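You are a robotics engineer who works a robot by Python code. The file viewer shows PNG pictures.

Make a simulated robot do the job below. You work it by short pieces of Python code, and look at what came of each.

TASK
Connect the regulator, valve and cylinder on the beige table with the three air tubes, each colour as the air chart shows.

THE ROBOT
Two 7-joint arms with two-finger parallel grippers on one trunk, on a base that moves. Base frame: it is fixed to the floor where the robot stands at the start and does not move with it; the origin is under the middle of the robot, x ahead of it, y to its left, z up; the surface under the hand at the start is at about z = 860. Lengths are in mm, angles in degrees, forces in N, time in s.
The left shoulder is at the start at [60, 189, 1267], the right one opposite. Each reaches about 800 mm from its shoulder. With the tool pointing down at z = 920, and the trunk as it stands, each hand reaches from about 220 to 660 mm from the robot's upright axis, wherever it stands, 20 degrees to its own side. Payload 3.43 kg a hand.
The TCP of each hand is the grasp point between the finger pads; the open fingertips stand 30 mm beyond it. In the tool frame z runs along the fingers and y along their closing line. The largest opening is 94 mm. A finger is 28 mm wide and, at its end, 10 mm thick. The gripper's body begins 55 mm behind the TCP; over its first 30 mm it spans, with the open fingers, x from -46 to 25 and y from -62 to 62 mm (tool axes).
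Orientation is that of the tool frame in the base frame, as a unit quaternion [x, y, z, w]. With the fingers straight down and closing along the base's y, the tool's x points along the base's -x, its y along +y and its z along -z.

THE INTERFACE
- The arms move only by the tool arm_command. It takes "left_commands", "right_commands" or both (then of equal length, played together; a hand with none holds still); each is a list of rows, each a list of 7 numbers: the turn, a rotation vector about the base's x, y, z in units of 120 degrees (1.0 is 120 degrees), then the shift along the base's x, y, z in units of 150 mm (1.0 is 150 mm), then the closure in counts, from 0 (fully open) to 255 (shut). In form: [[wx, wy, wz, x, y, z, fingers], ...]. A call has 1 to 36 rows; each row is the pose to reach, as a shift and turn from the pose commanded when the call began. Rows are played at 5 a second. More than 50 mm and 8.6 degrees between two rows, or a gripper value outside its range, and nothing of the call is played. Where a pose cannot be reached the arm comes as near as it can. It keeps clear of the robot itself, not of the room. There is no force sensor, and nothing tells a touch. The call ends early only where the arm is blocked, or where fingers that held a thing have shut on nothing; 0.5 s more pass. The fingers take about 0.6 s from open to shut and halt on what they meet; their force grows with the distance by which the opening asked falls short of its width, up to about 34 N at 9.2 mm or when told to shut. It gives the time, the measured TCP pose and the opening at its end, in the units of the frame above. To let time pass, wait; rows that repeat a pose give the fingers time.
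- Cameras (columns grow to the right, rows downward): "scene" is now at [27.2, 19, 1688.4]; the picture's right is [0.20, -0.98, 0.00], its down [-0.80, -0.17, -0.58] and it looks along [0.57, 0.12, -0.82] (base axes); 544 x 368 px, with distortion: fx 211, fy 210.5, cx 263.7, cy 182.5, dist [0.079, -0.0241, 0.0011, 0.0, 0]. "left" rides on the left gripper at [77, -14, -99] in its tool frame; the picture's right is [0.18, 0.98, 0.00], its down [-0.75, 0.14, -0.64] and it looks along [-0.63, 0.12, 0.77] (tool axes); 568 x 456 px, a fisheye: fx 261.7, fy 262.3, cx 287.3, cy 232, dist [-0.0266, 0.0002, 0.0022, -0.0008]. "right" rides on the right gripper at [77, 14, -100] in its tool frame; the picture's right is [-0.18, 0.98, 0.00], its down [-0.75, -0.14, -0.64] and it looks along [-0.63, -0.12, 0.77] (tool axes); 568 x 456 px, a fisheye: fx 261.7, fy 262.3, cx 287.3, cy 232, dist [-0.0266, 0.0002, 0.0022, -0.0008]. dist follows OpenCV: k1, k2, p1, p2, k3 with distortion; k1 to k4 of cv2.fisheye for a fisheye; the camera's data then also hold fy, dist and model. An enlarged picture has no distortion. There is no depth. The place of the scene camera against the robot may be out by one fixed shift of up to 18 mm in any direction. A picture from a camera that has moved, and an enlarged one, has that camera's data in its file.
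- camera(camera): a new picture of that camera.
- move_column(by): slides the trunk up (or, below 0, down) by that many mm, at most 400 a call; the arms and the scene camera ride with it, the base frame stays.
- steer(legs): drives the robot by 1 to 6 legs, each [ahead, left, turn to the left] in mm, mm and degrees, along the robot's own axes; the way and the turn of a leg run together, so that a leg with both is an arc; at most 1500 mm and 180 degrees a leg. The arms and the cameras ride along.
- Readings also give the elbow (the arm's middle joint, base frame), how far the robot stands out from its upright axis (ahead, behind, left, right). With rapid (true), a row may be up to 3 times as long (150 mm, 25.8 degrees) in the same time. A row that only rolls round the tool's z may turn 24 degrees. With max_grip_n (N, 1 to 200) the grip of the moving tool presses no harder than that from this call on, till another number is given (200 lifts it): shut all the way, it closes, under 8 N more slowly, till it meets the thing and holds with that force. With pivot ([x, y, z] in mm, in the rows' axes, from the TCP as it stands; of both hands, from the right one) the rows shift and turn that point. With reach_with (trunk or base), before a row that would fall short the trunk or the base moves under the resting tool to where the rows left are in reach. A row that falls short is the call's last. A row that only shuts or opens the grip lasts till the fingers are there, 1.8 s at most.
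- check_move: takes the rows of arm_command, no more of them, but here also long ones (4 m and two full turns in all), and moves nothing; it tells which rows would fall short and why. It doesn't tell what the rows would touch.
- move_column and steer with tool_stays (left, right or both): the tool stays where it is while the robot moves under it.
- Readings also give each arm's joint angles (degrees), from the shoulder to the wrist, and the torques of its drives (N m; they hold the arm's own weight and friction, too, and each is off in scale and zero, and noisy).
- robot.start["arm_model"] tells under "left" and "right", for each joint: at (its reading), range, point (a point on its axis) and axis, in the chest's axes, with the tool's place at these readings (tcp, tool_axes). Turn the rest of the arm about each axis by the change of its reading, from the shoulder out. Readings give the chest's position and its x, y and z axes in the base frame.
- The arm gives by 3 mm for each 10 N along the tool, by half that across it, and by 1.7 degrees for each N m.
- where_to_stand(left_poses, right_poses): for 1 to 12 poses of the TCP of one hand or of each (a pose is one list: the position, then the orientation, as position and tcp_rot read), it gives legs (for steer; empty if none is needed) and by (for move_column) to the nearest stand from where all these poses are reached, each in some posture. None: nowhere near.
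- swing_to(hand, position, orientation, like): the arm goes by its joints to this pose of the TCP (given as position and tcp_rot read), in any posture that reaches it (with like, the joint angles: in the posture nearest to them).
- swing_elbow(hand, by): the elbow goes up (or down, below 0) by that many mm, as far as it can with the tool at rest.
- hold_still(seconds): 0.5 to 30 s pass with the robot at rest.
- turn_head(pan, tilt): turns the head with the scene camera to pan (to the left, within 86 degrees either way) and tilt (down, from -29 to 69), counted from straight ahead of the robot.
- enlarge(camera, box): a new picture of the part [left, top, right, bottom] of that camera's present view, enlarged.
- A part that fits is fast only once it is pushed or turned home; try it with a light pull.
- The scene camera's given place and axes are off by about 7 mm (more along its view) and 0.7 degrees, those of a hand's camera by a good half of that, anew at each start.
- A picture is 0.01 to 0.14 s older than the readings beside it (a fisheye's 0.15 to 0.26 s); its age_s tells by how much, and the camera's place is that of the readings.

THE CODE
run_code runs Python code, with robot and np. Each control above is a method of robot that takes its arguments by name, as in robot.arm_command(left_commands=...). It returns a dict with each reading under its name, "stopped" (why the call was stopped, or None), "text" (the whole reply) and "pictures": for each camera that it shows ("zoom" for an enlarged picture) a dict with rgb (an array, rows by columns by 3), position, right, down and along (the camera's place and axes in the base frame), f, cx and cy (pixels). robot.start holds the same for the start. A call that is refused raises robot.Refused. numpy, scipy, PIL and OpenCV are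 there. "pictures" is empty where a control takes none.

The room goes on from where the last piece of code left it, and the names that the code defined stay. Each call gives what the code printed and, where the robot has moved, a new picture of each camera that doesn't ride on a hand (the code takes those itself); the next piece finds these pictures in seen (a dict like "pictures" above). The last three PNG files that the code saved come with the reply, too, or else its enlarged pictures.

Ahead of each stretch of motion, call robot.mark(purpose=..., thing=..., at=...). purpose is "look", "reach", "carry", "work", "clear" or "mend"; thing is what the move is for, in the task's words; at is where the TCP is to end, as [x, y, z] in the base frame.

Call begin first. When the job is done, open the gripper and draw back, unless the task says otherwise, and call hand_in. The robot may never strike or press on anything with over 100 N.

Request:
begin()

```text
The code runs in /workdir/runs/start0.
time_s: 0.0
left_position: [323.0, 260.5, 1207.6]
left_tcp_rot: [0.0, 1.0, -0.001, 0.001]
left_gripper_width: 94.1
left_joint angles: [15.1, 0.7, 5.7, 128.4, 0.0, 45.1, -15.1]
left_joint torques: [-0.4, -4.67, -6.1, -4.32, 0.01, -0.01, 0.01]
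left_elbow: [112.9, 201.3, 1581.8]
right_position: [350.1, 12.2, 1166.6]
right_tcp_rot: [0.0, 1.0, -0.001, 0.0]
right_gripper_width: 93.6
right_joint angles: [-34.9, 14.3, 12.8, 109.9, 0.0, 43.0, 34.9]
right_joint torques: [0.24, -10.38, -7.18, -6.68, 0.05, 0.06, -0.16]
right_elbow: [178.0, -109.2, 1548.2]
trunk travel left (down, up): [-839.0, 151.0]
robot x, y, heading: [2.6, 0.4, -0.0]
stands out: [404.0, 230.0, 322.0, 279.0]
chest position: [1.4, 1.2, 1266.8]
chest axes: [[1.0, 0.0, -0.0009], [0.0, 1.0, -0.0007], [0.0009, 0.0007, 1.0]]
head pan, tilt: [11.8, 54.7]
at 0 s; pictures: scene
```

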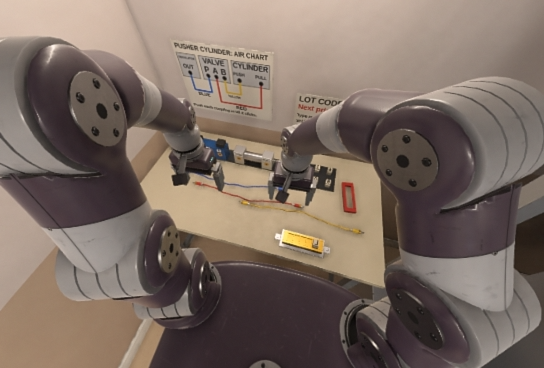

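```python
from PIL import Image
import json
def sv(p,name,scale=1):
    im=Image.fromarray(np.asarray(p['rgb']).astype('uint8'))
    if scale!=1: im=im.resize((int(im.width*scale),int(im.height*scale)),Image.LANCZOS)
    im.save(name)
print(robot.start.keys())
print(robot.start['arm_model'])
z1=robot.enlarge(camera='scene',box=[160,30,290,130])
print(z1['text'])
sv(z1['pictures']['zoom'],'chart.png')
pl=robot.camera(camera='left')['pictures']['left'];sv(pl,'l.png',2)
pr=robot.camera(camera='right')['pictures']['right'];sv(pr,'r.png',2)
print({k:v for k,v in pl.items() if k!='rgb'})
```

```text
dict_keys(['stopped', 'text', 'time_s', 'left_position', 'left_tcp_rot', 'left_gripper_width', 'left_joint angles', 'left_joint torques', 'left_elbow', 'right_position', 'right_tcp_rot', 'right_gripper_width', 'right_joint angles', 'right_joint torques', 'right_elbow', 'trunk travel left (down, up)', 'robot x, y, heading', 'stands out', 'chest position', 'chest axes', 'head pan, tilt', 'pictures', 'arm_model'])
{'left': {'at': [15.14, 0.74, 5.7, 128.41, -0.01, 45.14, -15.13], 'range': [[-129.0, 129.0], [-18.0, 155.0], [-26.0, 95.0], [2.0, 147.0], [-164.0, 164.0], [-115.0, 55.0], [-172.0, 172.0]], 'point': [[59.0, 188.0, -99.4], [58.9, 187.9, 0.6], [60.7, 188.4, 159.3], [111.1, 201.9, 313.3], [193.9, 224.3, 276.9], [319.9, 258.5, 147.3], [320.0, 258.5, 77.3]], 'axis': [[-0.0009, -0.0007, 1.0], [-0.2611, 0.9653, 0.0004], [-0.2611, 0.9653, 0.0004], [-0.2611, 0.9653, 0.0004], [-0.6849, -0.1856, 0.7046], [-0.2611, 0.9653, 0.0005], [-0.001, -0.0008, 1.0]], 'slides': [False, False, False, False, False, False, False], 'tcp': [320.1, 258.7, -57.7], 'tool_axes': [[-1.0, 0.0, -0.001], [0.0, 1.0, 0.0008], [0.001, 0.0008, -1.0]]}, 'right': {'at': [-34.92, 14.31, 12.81, 109.9, 0.0, 42.98, 34.91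], 'range': [[-129.0, 129.0], [-18.0, 155.0], [-26.0, 95.0], [2.0, 147.0], [-164.0, 164.0], [-115.0, 55.0], [-172.0, 172.0]], 'point': [[59.0, -189.6, -99.7], [58.9, -189.7, 0.3], [90.9, -167.4, 154.2], [175.5, -108.4, 279.8], [244.7, -60.1, 240.2], [347.6, 11.8, 105.8], [347.7, 11.9, 35.8]], 'axis': [[0.0009, 0.0007, -1.0], [-0.5724, 0.82, 0.0001], [-0.5724, 0.82, 0.0001], [-0.5724, 0.82, 0.0001], [0.5597, 0.3907, -0.7308], [-0.5724, 0.82, 0.0], [0.0009, 0.0007, -1.0]], 'slides': [False, False, False, False, False, False, False], 'tcp': [347.8, 12.0, -99.2], 'tool_axes': [[-1.0, -0.0001, -0.0009], [-0.0001, 1.0, 0.0007], [0.0009, 0.0007, -1.0]]}}
3.85 times; it has an f, cx and cy of its own
{'position': array([ 246.7,  244.3, 1306.4]), 'right': array([-1.841e-01,  9.829e-01,  2.000e-04]), 'down': array([0.7543, 0.1412, 0.6411]), 'along': array([ 0.6302,  0.1181, -0.7674]), 'f': 261.7, 'cx': 287.3, 'cy': 232.0, 'fy': 262.3, 'dist': array([-0.0266,  0.0002,  0.0022, -0.0008]), 'model': 'fisheye', 'age_s': 0.222}
at 0 s; pictures: chart.png, l.png, r.png
```

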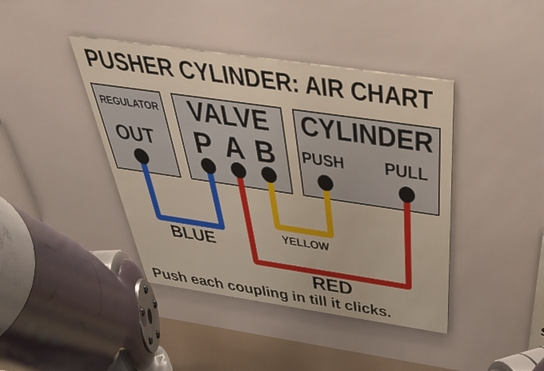

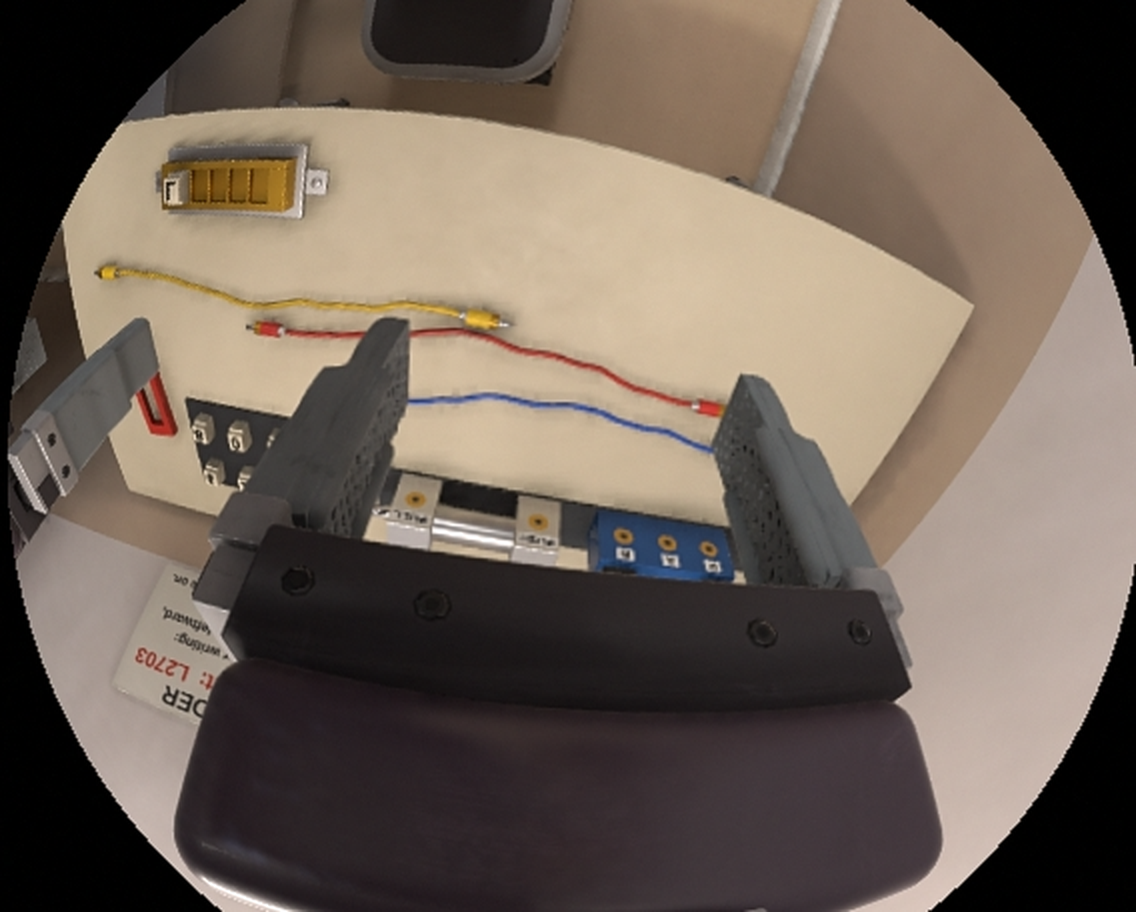

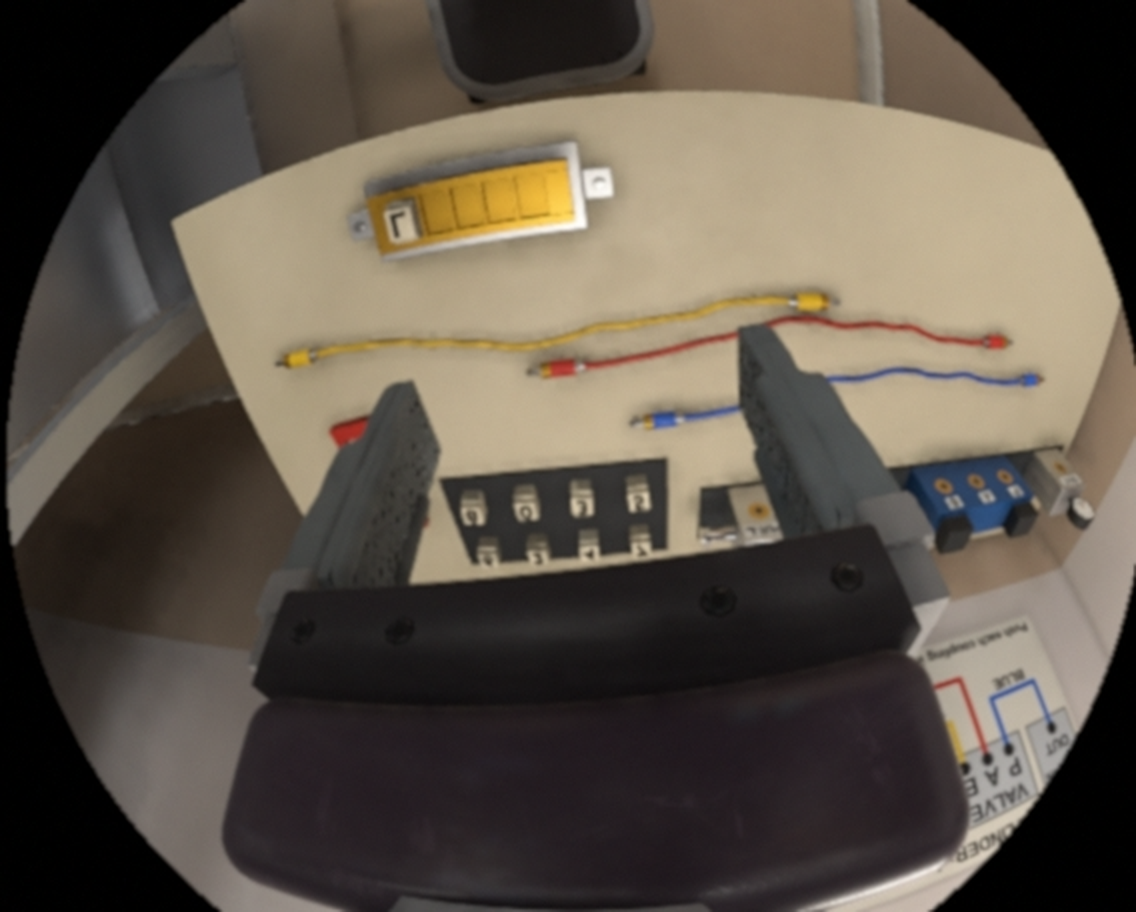

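```python
def zoom(cam,box,name=None,scale=1,rot=False):
    p=robot.enlarge(camera=cam,box=[float(b) for b in box])['pictures']['zoom']
    if name:
        sv(p,name,scale)
    return p
za=zoom('scene',[180,125,290,200],'a.png',2)
zb=zoom('left',[180,215,380,305],'b.png',2)
zc=zoom('right',[440,150,560,290],'c.png',2)
for z in (za,zb,zc): print({k:(v if k!='rgb' else v.shape) for k,v in z.items()})
```

```text
{'position': array([  27.2,   19. , 1688.4]), 'right': array([ 2.037e-01, -9.790e-01,  5.000e-04]), 'down': array([-0.7993, -0.1666, -0.5774]), 'along': array([ 0.5654,  0.1172, -0.8165]), 'f': 1046.6, 'cx': 411.9, 'cy': 284.2, 'age_s': 0.05, 'rgb': (371, 544, 3)}
{'position': array([ 246.7,  244.3, 1306.4]), 'right': array([-1.841e-01,  9.829e-01,  2.000e-04]), 'down': array([0.7543, 0.1412, 0.6411]), 'along': array([ 0.6302,  0.1181, -0.7674]), 'f': 681.6, 'cx': 307.2, 'cy': 203.1, 'age_s': 0.222, 'rgb': (568, 568, 3)}
{'position': array([ 273.5,   28.2, 1266.4]), 'right': array([ 0.1827,  0.9831, -0.0013]), 'down': array([ 0.7539, -0.1392,  0.642 ]), 'along': array([ 0.631 , -0.1184, -0.7667]), 'f': 222.7, 'cx': 90.2, 'cy': 477.5, 'age_s': 0.188, 'rgb': (568, 568, 3)}
at 0 s; pictures: a.png, b.png, c.png
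```

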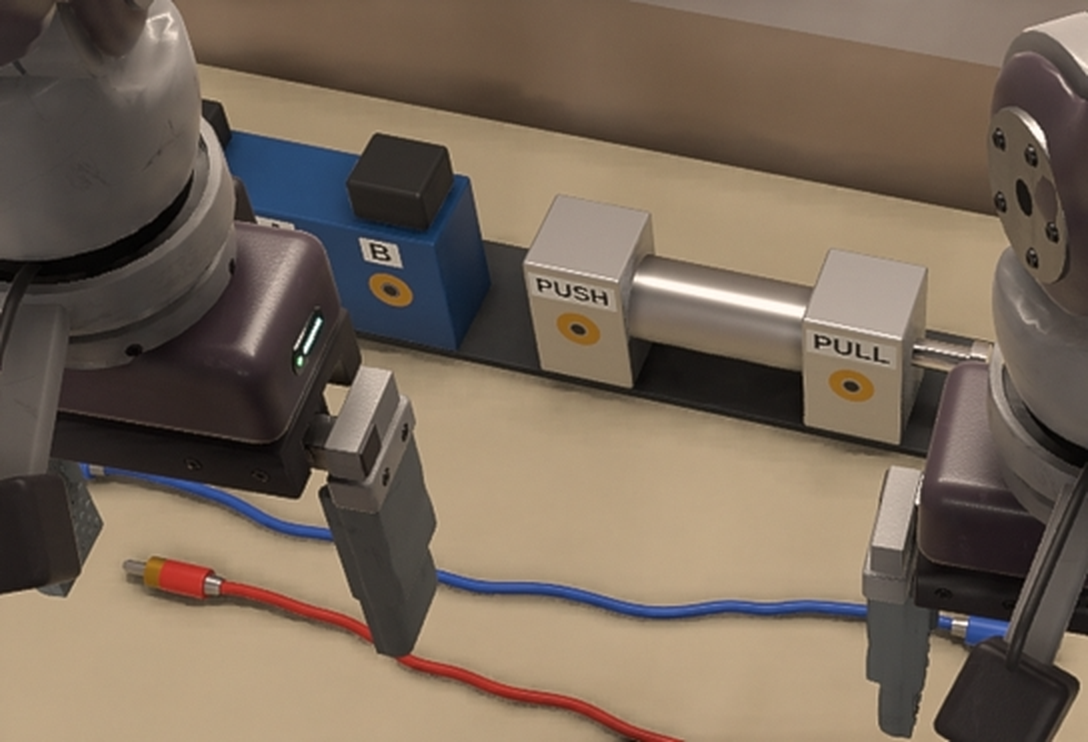

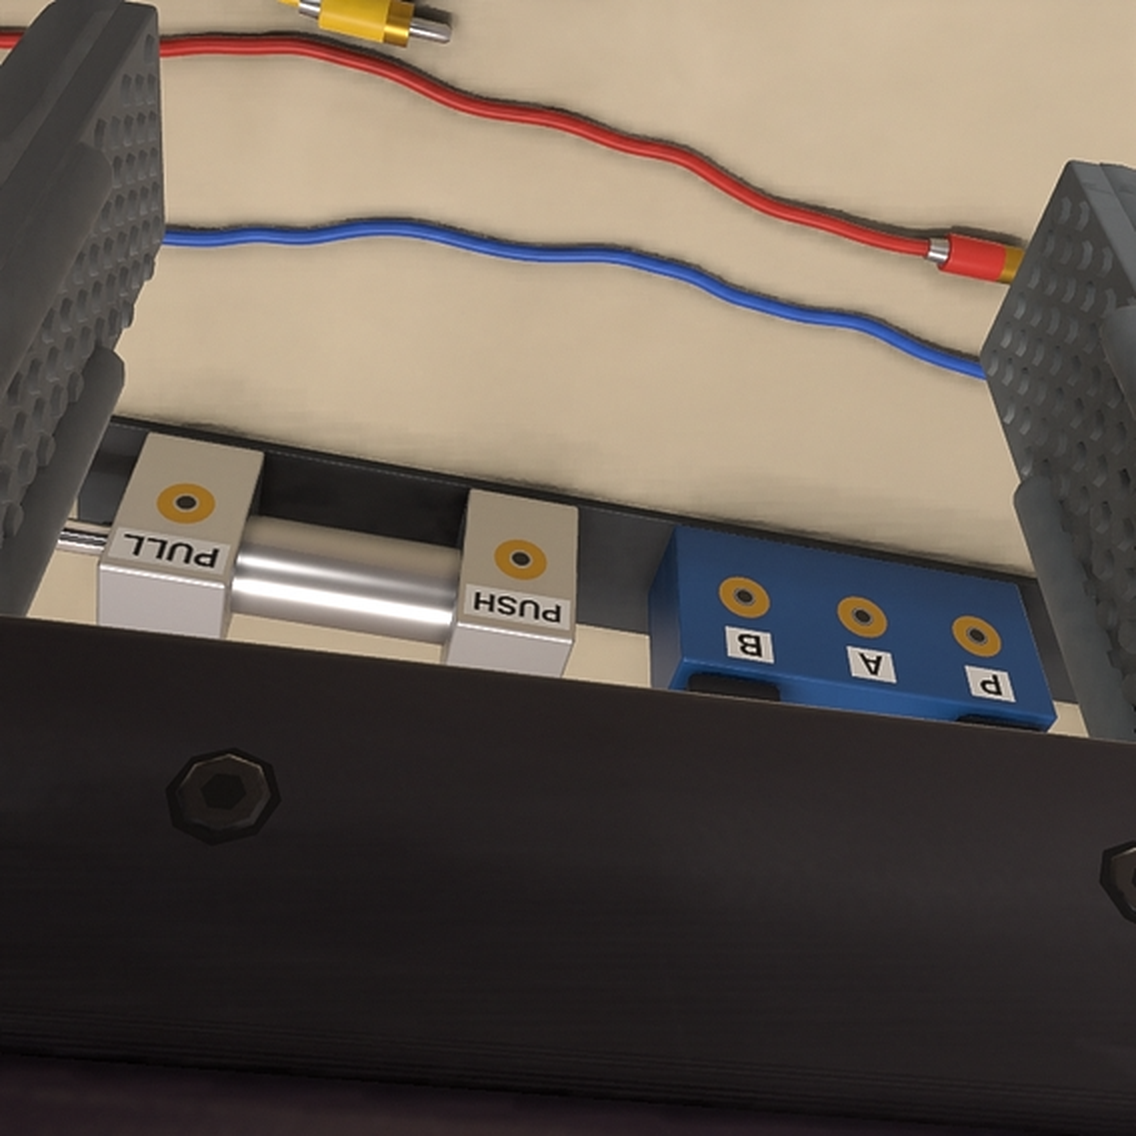

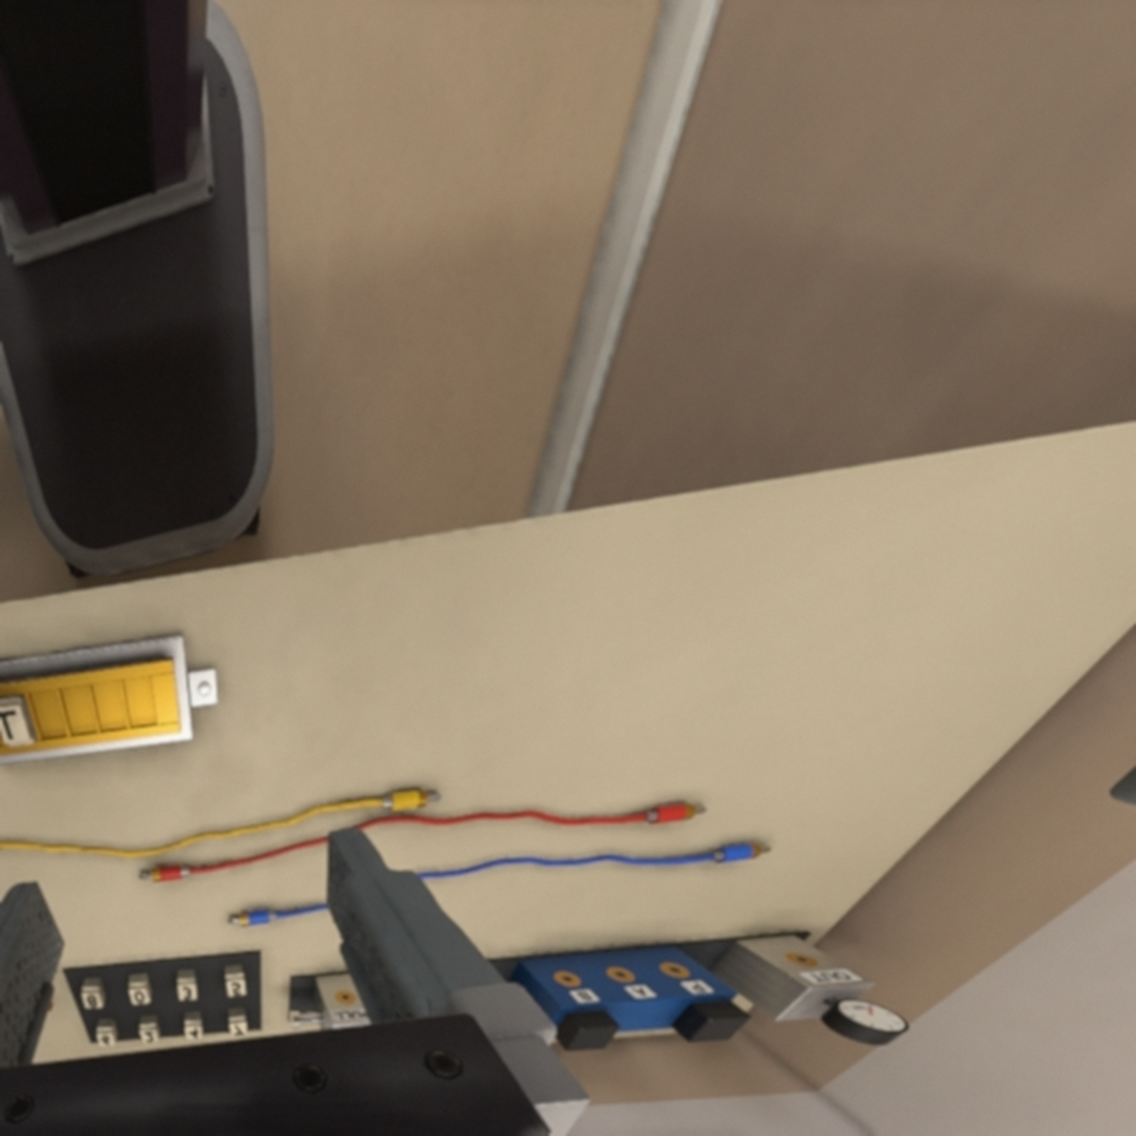

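```python
import cv2
from scipy.spatial.transform import Rotation as Rot
np.set_printoptions(precision=2,suppress=True)
def ray(p,u,v):
    if p.get('model')=='fisheye':
        K=np.array([[p['f'],0,p['cx']],[0,p['fy'],p['cy']],[0,0,1.]])
        xy=cv2.fisheye.undistortPoints(np.array([[[u,v]]],float),K,np.array(p['dist'],float))[0,0]
    elif p.get('dist') is not None:
        K=np.array([[p['f'],0,p['cx']],[0,p['fy'],p['cy']],[0,0,1.]])
        xy=cv2.undistortPoints(np.array([[[u,v]]],float),K,np.array(p['dist'],float))[0,0]
    else:
        xy=((u-p['cx'])/p['f'],(v-p['cy'])/p['f'])
    d=xy[0]*np.array(p['right'])+xy[1]*np.array(p['down'])+np.array(p['along'])
    return np.array(p['position'],float),d/np.linalg.norm(d)
def proj(p,X):
    d=np.array(X,float)-p['position']
    c=np.array([d@p['right'],d@p['down'],d@p['along']])
    if p.get('model')=='fisheye':
        K=np.array([[p['f'],0,p['cx']],[0,p['fy'],p['cy']],[0,0,1.]])
        return cv2.fisheye.projectPoints(c.reshape(1,1,3),np.zeros(3),np.zeros(3),K,np.array(p['dist'],float))[0][0,0]
    if p.get('dist') is not None:
        K=np.array([[p['f'],0,p['cx']],[0,p['fy'],p['cy']],[0,0,1.]])
        return cv2.projectPoints(c.reshape(1,1,3),np.zeros(3),np.zeros(3),K,np.array(p['dist'],float))[0][0,0]
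    return np.array([p['cx']+p['f']*c[0]/c[2],p['cy']+p['f']*c[1]/c[2]])
def onz(p,u,v,z):
    o,d=ray(p,u,v); return o+d*(z-o[2])/d[2]
def tri(rays):
    A=np.zeros((3,3));b=np.zeros(3)
    for o,d in rays:
        M=np.eye(3)-np.outer(d,d);A+=M;b+=M@o
    X=np.linalg.solve(A,b)
    return X,[round(float(np.linalg.norm(np.cross(X-o,d))),1) for o,d in rays]
h=lambda u,v:((u+.5)/2-.5,(v+.5)/2-.5)
for n,rs in dict(B=[(za,390,290),(zb,744,597),(zc,567,979)],PULL=[(za,851,386),(zb,186,502),(zc,345,997)],PUSH=[(za,577,329),(zb,520,559)],A=[(zb,862,617),(zc,620,974)],P=[(zb,977,636),(zc,675,970)],
   redL=[(za,184,578),(zb,975,258),(zc,673,813)],yelL=[(zb,354,14),(zc,406,799)]).items():
    print(n,tri([ray(p,*h(u,v)) for p,u,v in rs]), tri([ray(p,*h(u,v)) for p,u,v in rs[-2:]]))
ps=robot.camera(camera='scene')['pictures']['scene']
zd=zoom('scene',[185,165,300,225],'a.png',2)
ze=zoom('scene',[270,180,380,250],'b.png',2)
zf=zoom('left',[222,140,262,180],'c.png',2)
print({k:(v if k!='rgb' else v.shape) for k,v in zf.items()})
```

```text
B (array([684.2 , 383.31, 903.69]), [9.0, 7.5, 3.7]) (array([672.89, 380.36, 908.53]), [3.3, 3.3])
PULL (array([671.48, 143.19, 901.75]), [8.6, 7.1, 4.4]) (array([657.06, 144.14, 909.8 ]), [2.6, 2.6])
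PUSH (array([708.44, 288.58, 872.28]), [6.3, 6.3]) (array([708.44, 288.58, 872.28]), [6.3, 6.3])
A (array([676.49, 434.79, 907.73]), [3.0, 3.0]) (array([676.49, 434.79, 907.73]), [3.0, 3.0])
P (array([679.13, 488.65, 908.53]), [3.6, 3.6]) (array([679.13, 488.65, 908.53]), [3.6, 3.6])
redL (array([507.99, 427.45, 883.06]), [9.0, 7.8, 1.3]) (array([505.73, 430.25, 878.2 ]), [3.2, 3.2])
yelL (array([450.12, 194.54, 878.99]), [2.0, 2.0]) (array([450.12, 194.54, 878.99]), [2.0, 2.0])
{'position': array([ 246.7,  244.3, 1306.4]), 'right': array([-0.18,  0.98,  0.  ]), 'down': array([0.75, 0.14, 0.64]), 'along': array([ 0.63,  0.12, -0.77]), 'f': 2118.9, 'cx': 671.7, 'cy': 896.2, 'age_s': 0.222, 'rgb': (568, 568, 3)}
at 0 s; pictures: a.png, b.png, c.png
```

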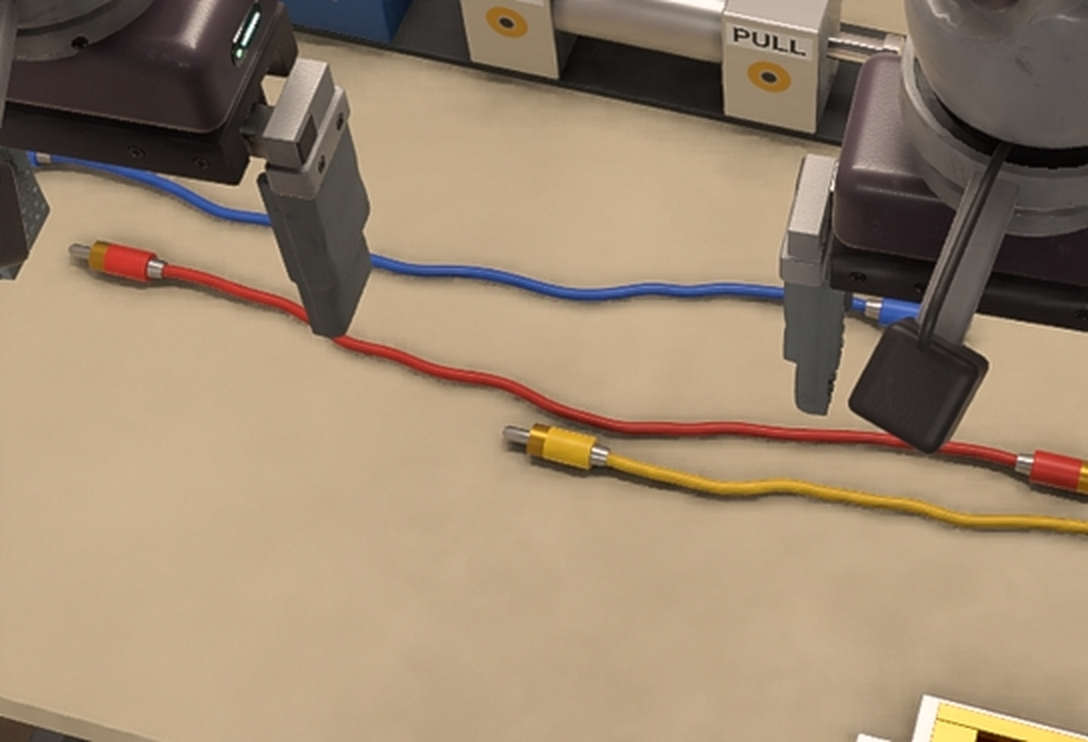

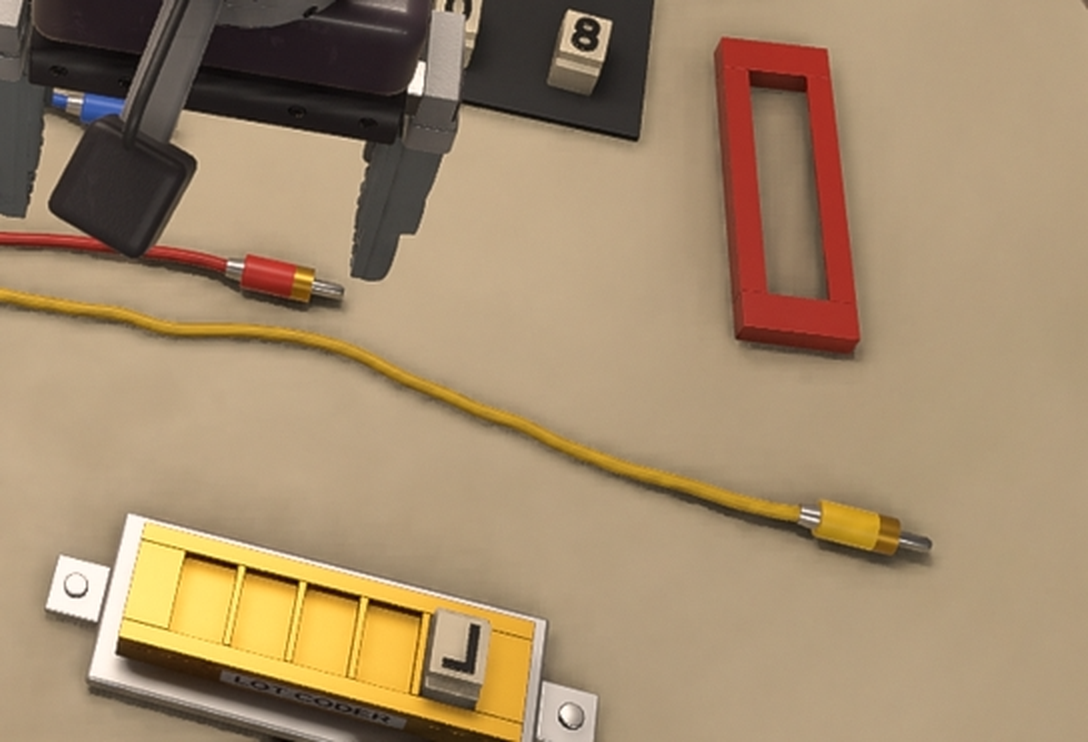

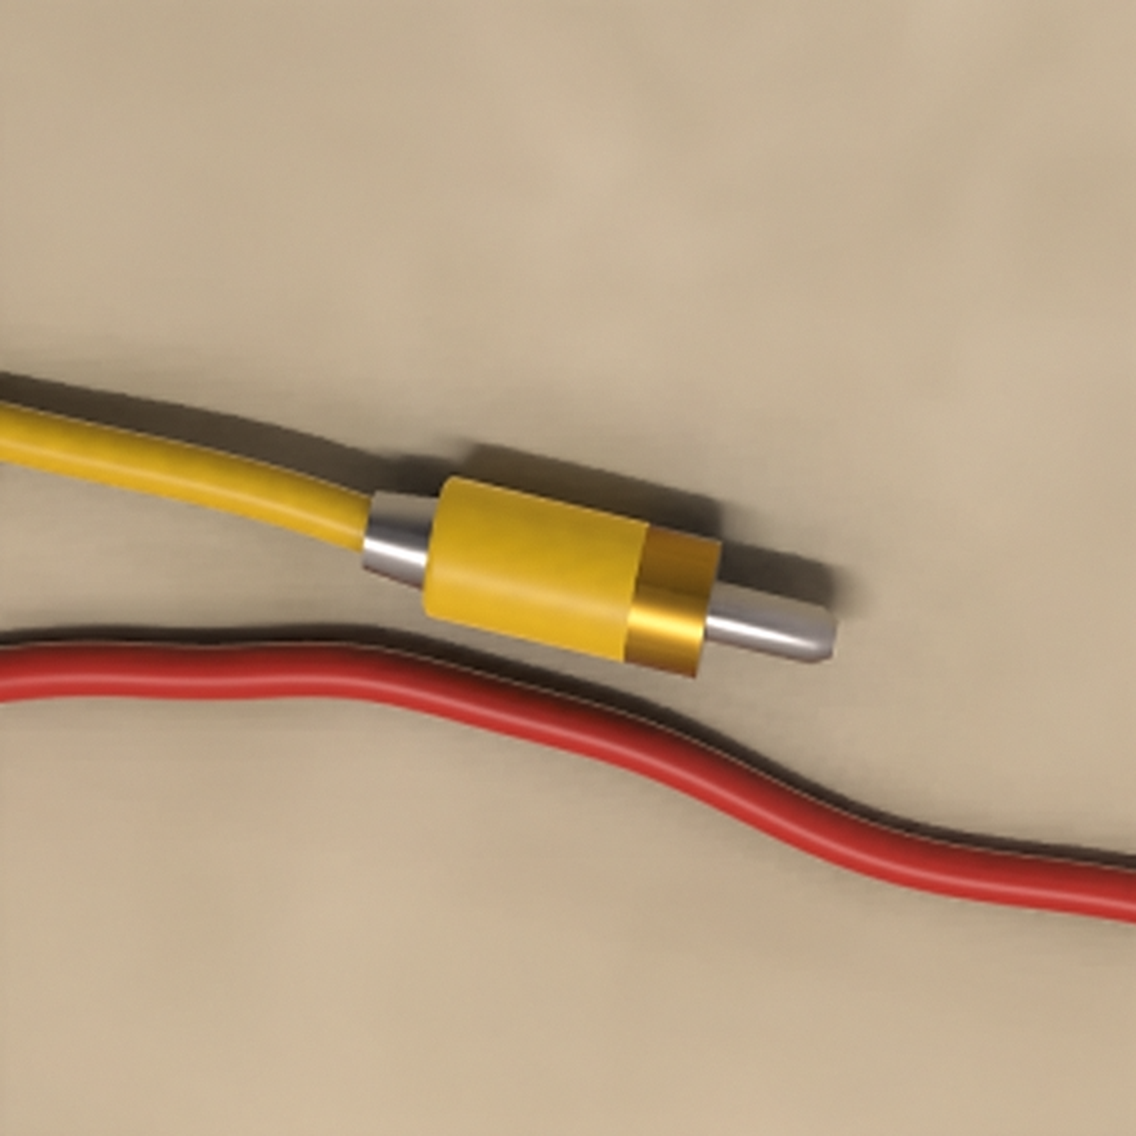

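```python
def projN(p,X):
    d=X-p['position']
    c=np.stack([d@p['right'],d@p['down'],d@p['along']],-1)
    if p.get('model')=='fisheye':
        r=np.hypot(c[...,0],c[...,1]);th=np.arctan2(r,c[...,2]);k=p['dist']
        td=th*(1+k[0]*th**2+k[1]*th**4+k[2]*th**6+k[3]*th**8)
        return np.stack([p['cx']+p['f']*td*c[...,0]/r,p['cy']+p['fy']*td*c[...,1]/r],-1)
    x=c[...,0]/c[...,2];y=c[...,1]/c[...,2]
    if p.get('dist') is not None:
        k=p['dist'];r2=x*x+y*y;s=1+k[0]*r2+k[1]*r2*r2
        x,y=x*s+2*k[2]*x*y+k[3]*(r2+2*x*x),y*s+k[2]*(r2+2*y*y)+2*k[3]*x*y
    return np.stack([p['cx']+p['f']*x,p['cy']+p.get('fy',p['f'])*y],-1)
def ortho(p,z,name,xr=(200,820),yr=(-400,750),s=1.0,grid=100):
    xs=np.arange(xr[1],xr[0],-1/s);ys=np.arange(yr[1],yr[0],-1/s)
    X=np.stack(list(np.meshgrid(xs,ys,indexing='ij'))+[np.full((len(xs),len(ys)),z)],-1)
    uv=projN(p,X).astype('float32')
    im=cv2.remap(np.asarray(p['rgb']).astype('uint8'),uv[...,0],uv[...,1],cv2.INTER_CUBIC).copy()
    for x in range(-(-xr[0]//grid)*grid,xr[1],grid):
        r=int((xr[1]-x)*s);cv2.line(im,(0,r),(im.shape[1],r),(0,200,0),1);cv2.putText(im,str(x),(2,r-2),0,.4,(0,255,0))
    for y in range(-(-yr[0]//grid)*grid,yr[1],grid):
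        c=int((yr[1]-y)*s);cv2.line(im,(c,0),(c,im.shape[0]),(0,200,0),1);cv2.putText(im,str(y),(c+2,12),0,.4,(0,255,0))
    Image.fromarray(im).save(name)
ortho(pl,870,'a.png');ortho(pr,870,'b.png');ortho(ps,870,'c.png')
```

```text
at 0 s; pictures: a.png, b.png, c.png
```

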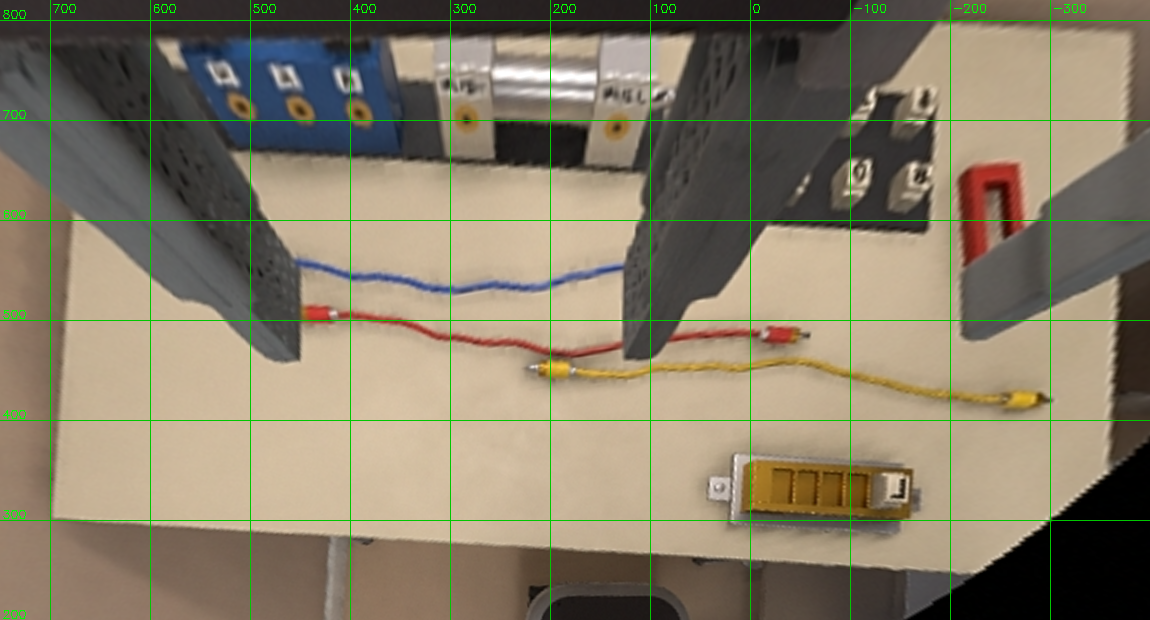

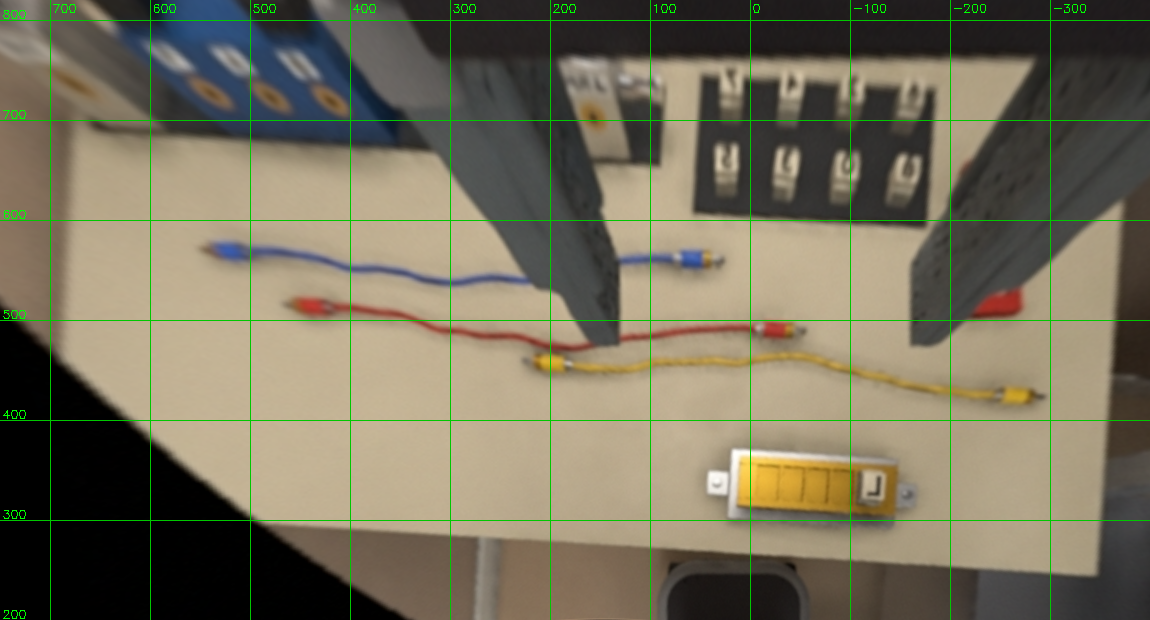

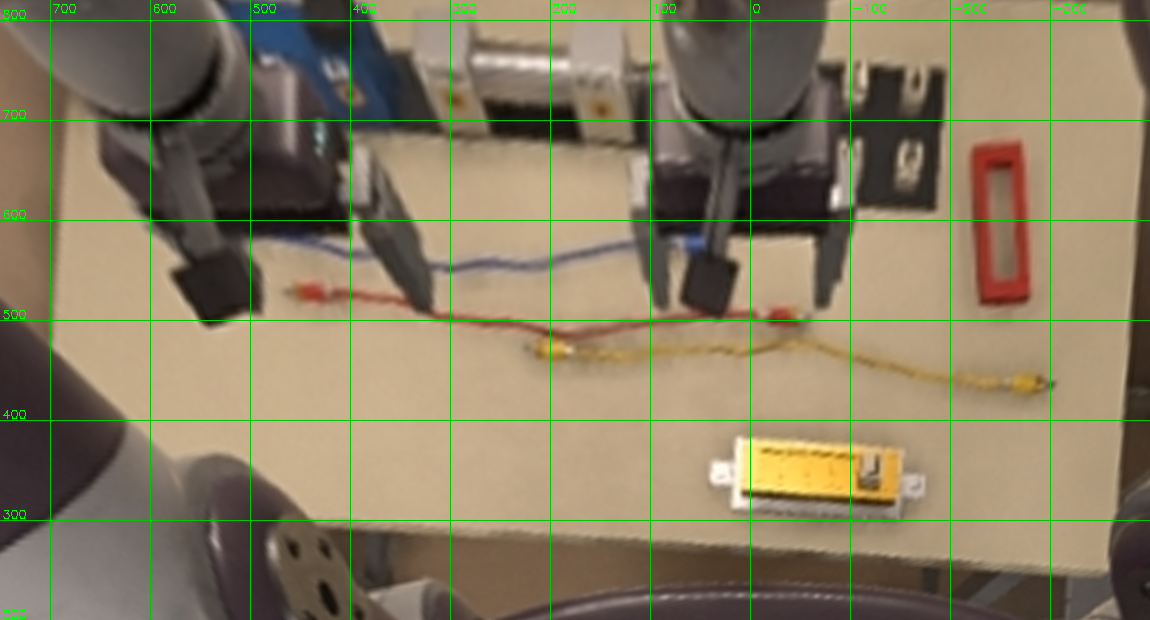

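```python
zg=zoom('left',[150,150,230,270],'a.png',2)
zh=zoom('left',[345,175,425,300],'b.png',2)
zi=zoom('right',[505,215,550,270],'c.png',2)
for z in (zg,zh,zi): print({k:(v if k!='rgb' else v.shape) for k,v in z.items()})
```

```text
{'position': array([ 246.7,  244.3, 1306.4]), 'right': array([-0.18,  0.98,  0.  ]), 'down': array([0.75, 0.14, 0.64]), 'along': array([ 0.63,  0.12, -0.77]), 'f': 1080.0, 'cx': 733.3, 'cy': 391.9, 'age_s': 0.222, 'rgb': (568, 568, 3)}
{'position': array([ 246.7,  244.3, 1306.4]), 'right': array([-0.18,  0.98,  0.  ]), 'down': array([0.75, 0.14, 0.64]), 'along': array([ 0.63,  0.12, -0.77]), 'f': 1043.6, 'cx': -147.8, 'cy': 257.7, 'age_s': 0.222, 'rgb': (568, 568, 3)}
{'position': array([ 273.5,   28.2, 1266.4]), 'right': array([ 0.18,  0.98, -0.  ]), 'down': array([ 0.75, -0.14,  0.64]), 'along': array([ 0.63, -0.12, -0.77]), 'f': 1011.3, 'cx': -1146.0, 'cy': 214.9, 'age_s': 0.188, 'rgb': (568, 568, 3)}
at 0 s; pictures: a.png, b.png, c.png
```

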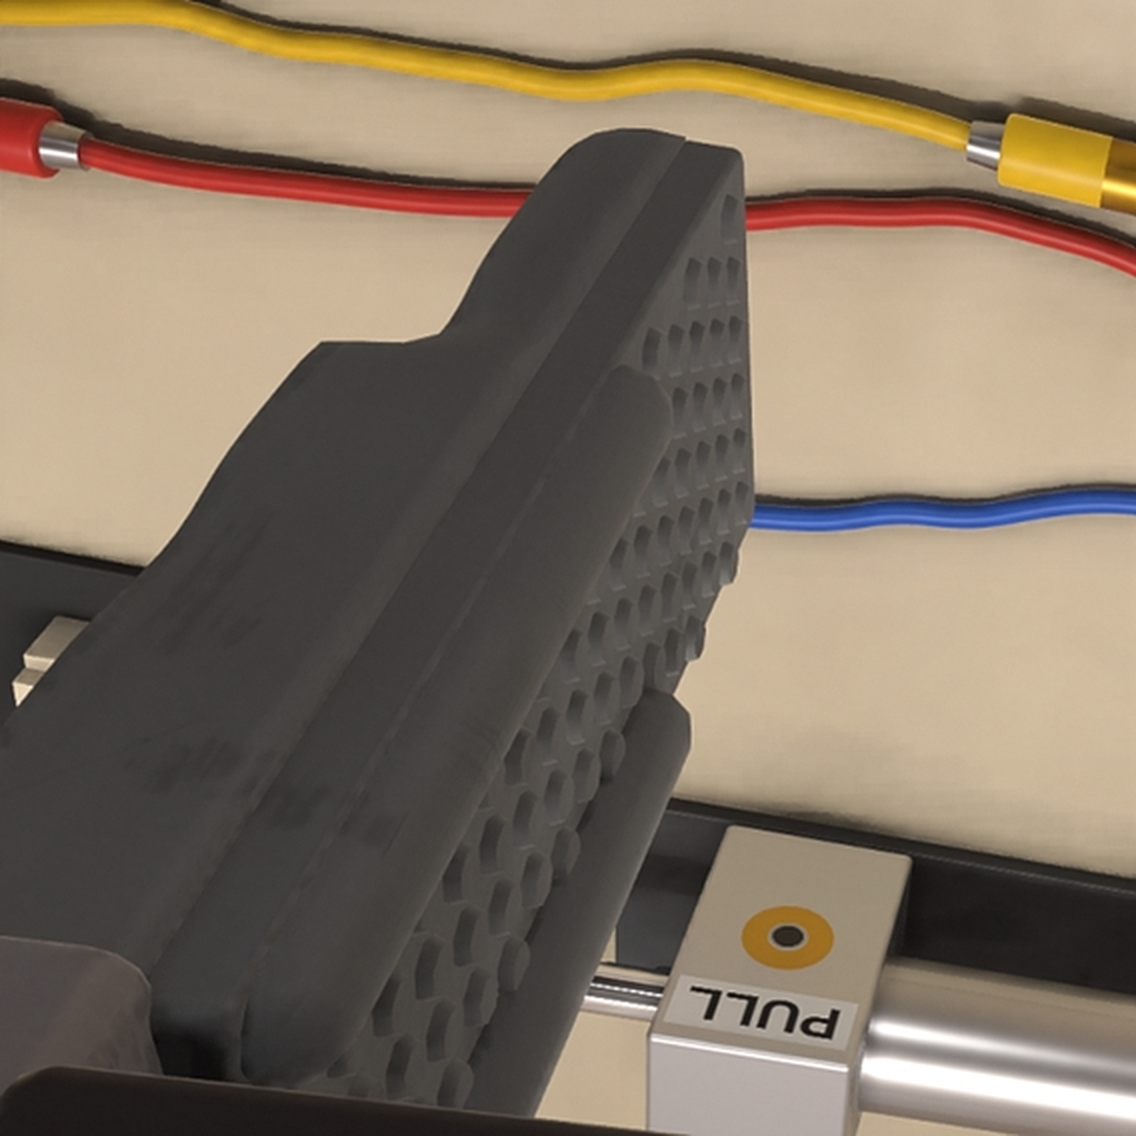

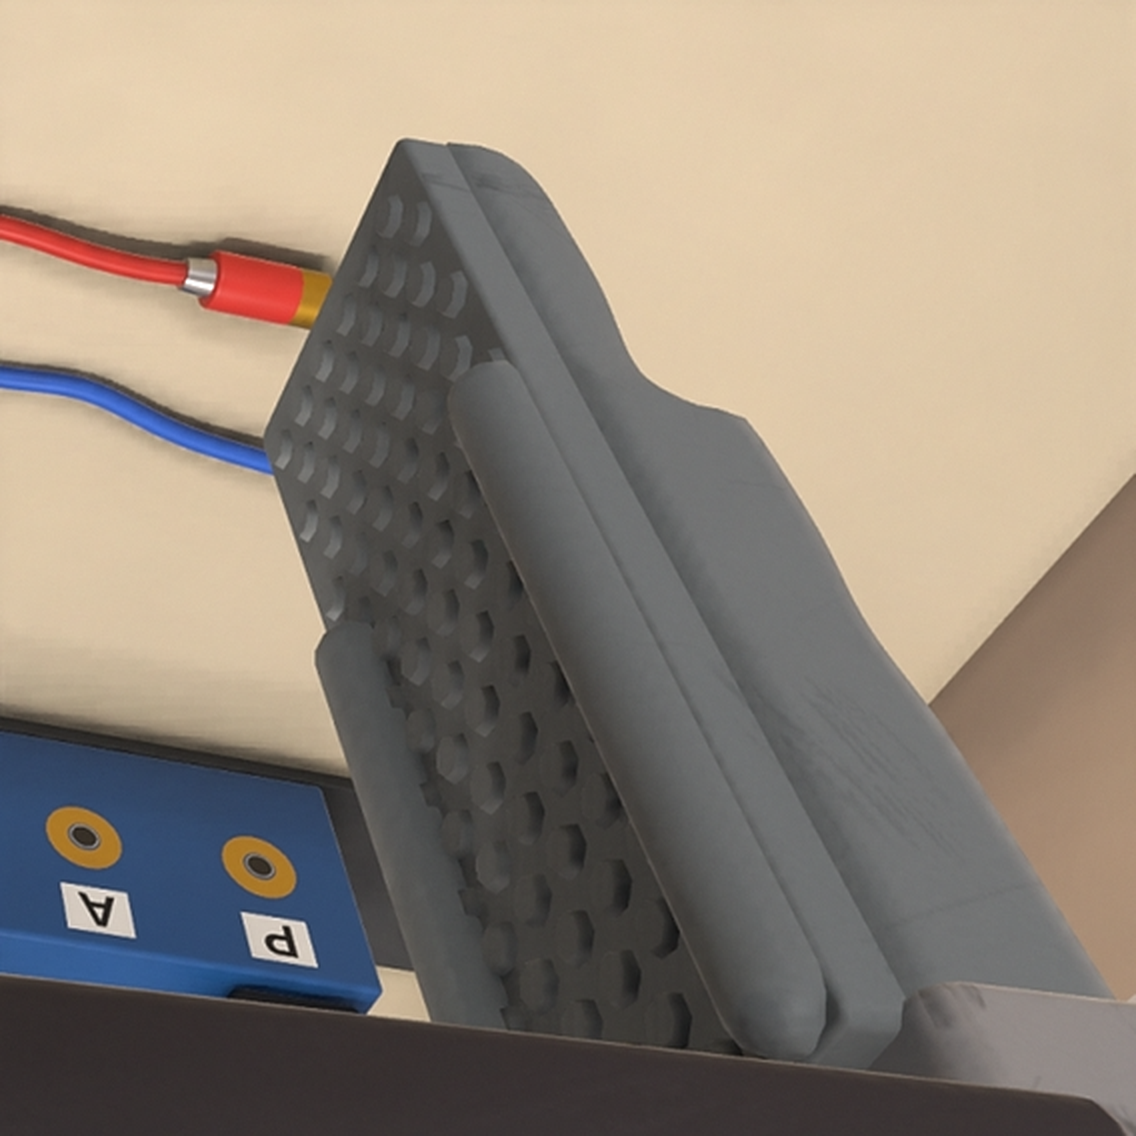

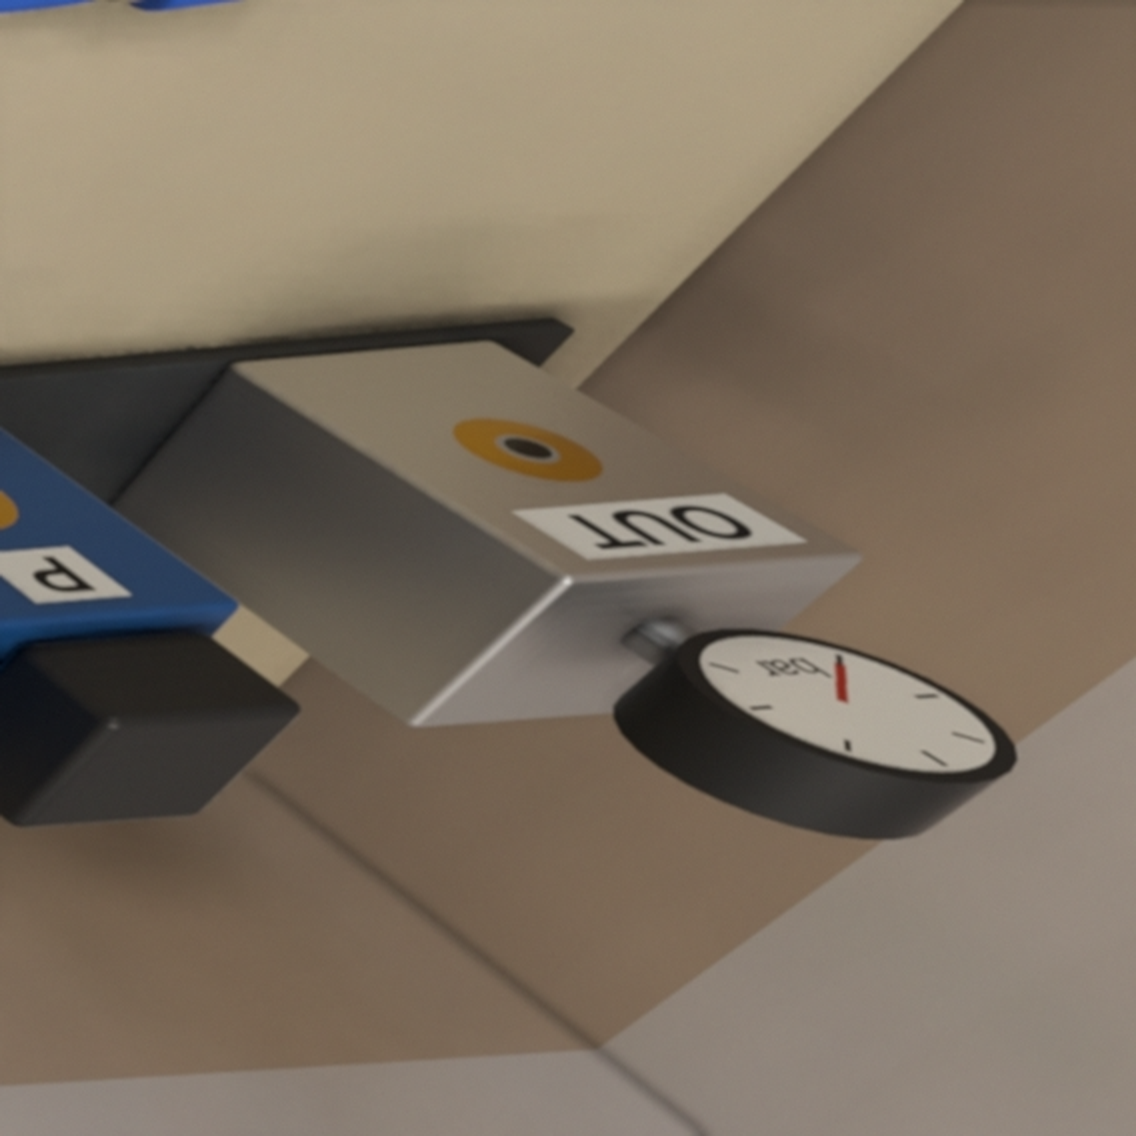

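```python
S0=robot.start
def pose(s,hand='left'): return np.array(s[hand+'_position'],float),Rot.from_quat(s[hand+'_tcp_rot']).as_matrix()
def onplane(o,d,P0,n): return o+d*((np.array(P0)-o)@n)/(d@n)
t,Rm=pose(S0)
print(S0['left_tcp_rot'],repr(pl['right']),list(pl['right']))
print('cam in tool',Rm.T@(pl['position']-t))
for z,uv,y in [(zg,(744,148),-47),(zg,(755,520),-47),(zh,(402,137),47),(zh,(262,440),47)]:
    o,d=ray(z,*h(*uv));o=Rm.T@(o-t);d=Rm.T@d
    print(onplane(o,d,[0,y,0],np.array([0,1.,0])),onplane(o,d,[0,0,30],np.array([0,0,1.])))
nf=np.array([np.cos(np.radians(-3.1)),np.sin(np.radians(-3.1)),0]);P0=np.array([676.5,435,908])
for n,uv in dict(port=(527,448),bl=(234,364),br=(490,341),tl=(568,578),tr=(862,557)).items(): print(n,onplane(*ray(zi,*h(*uv)),P0,nf))
top=onplane(*ray(zi,*h(568,578)),P0,nf)[2]
print('back',onz(zi,*h(413,724),top),'stem',onz(zi,*h(648,630),top))
for dd in (10,20): print('gauge',onplane(*ray(zi,*h(846,702)),P0+nf*dd,nf),onplane(*ray(zi,*h(950,785)),P0+nf*dd,nf))
print('valve top',onplane(*ray(zi,*h(237,603)),P0,nf),'sol',onplane(*ray(zi,*h(298,708)),P0+nf*8,nf))
for n,uv in dict(port=(788,936),bl=(729,827),br=(910,856),tl=(651,1038),tr=(860,1065),plate=(800,815),ringl=(742,936),ringr=(834,940)).items(): print(n,onplane(*ray(zg,*h(*uv)),P0,nf))
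def toolR(yaw,tilt):
    # nipple direction yaw (deg); tool leans back by tilt
    return (Rot.from_euler('z',yaw,degrees=True)*Rot.from_euler('y',-tilt,degrees=True)).as_matrix()@np.diag([-1.,1,-1])
def P7(p,yaw,tilt): return [float(a) for a in list(p)+list(Rot.from_matrix(toolR(yaw,tilt)).as_quat())]
for tilt in (0,12):
  print(robot.where_to_stand(left_poses=[P7([567,518,895],90,tilt),P7([667,605,930],-3,tilt),P7([641,145,930],-3,tilt),P7([454,198,895],88,tilt),P7([480,-10,895],-90,tilt)])['text'])
```

```text
[0.0, 1.0, -0.001, 0.001] array([-0.18,  0.98,  0.  ]) [np.float64(-0.1841), np.float64(0.9829), np.float64(0.0002)]
cam in tool [ 76.1  -16.4  -98.92]
[ 18.99 -47.    18.03] [ 13.15 -50.13  30.  ]
[ -6.36 -47.    18.17] [-14.69 -50.09  30.  ]
[11.58 47.   33.68] [13.37 45.24 30.  ]
[-16.76  47.    34.14] [-13.87  45.03  30.  ]
port [685.76 605.95 913.89]
bl [684.15 576.3  877.92]
br [687.18 632.29 878.12]
tl [684.18 576.72 952.57]
tr [687.17 631.97 953.49]
back [731.21 574.76 952.57] stem [705.6  605.23 952.57]
gauge [695.73 605.17 982.69] [ 695.49  600.74 1004.18]
gauge [706.55 619.95 975.42] [706.3  615.4  997.46]
valve top [680.7  512.51 951.89] sol [688.5  508.64 974.9 ]
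port [660.7  143.18 902.81]
bl [659.39 119.   866.45]
br [661.99 167.05 865.43]
tl [659.46 120.38 943.99]
tr [662.14 169.83 942.  ]
plate [660.28 135.56 856.92]
ringl [660.1  132.24 905.5 ]
ringr [661.31 154.58 901.49]
legs: [[225.0, 150.0, 0.0], [0.0, 0.0, -15.0]]
by: 0.0
legs: [[150.0, 150.0, 0.0], [0.0, 0.0, -15.0]]
by: 100.0
at 0 s; pictures: scene
```

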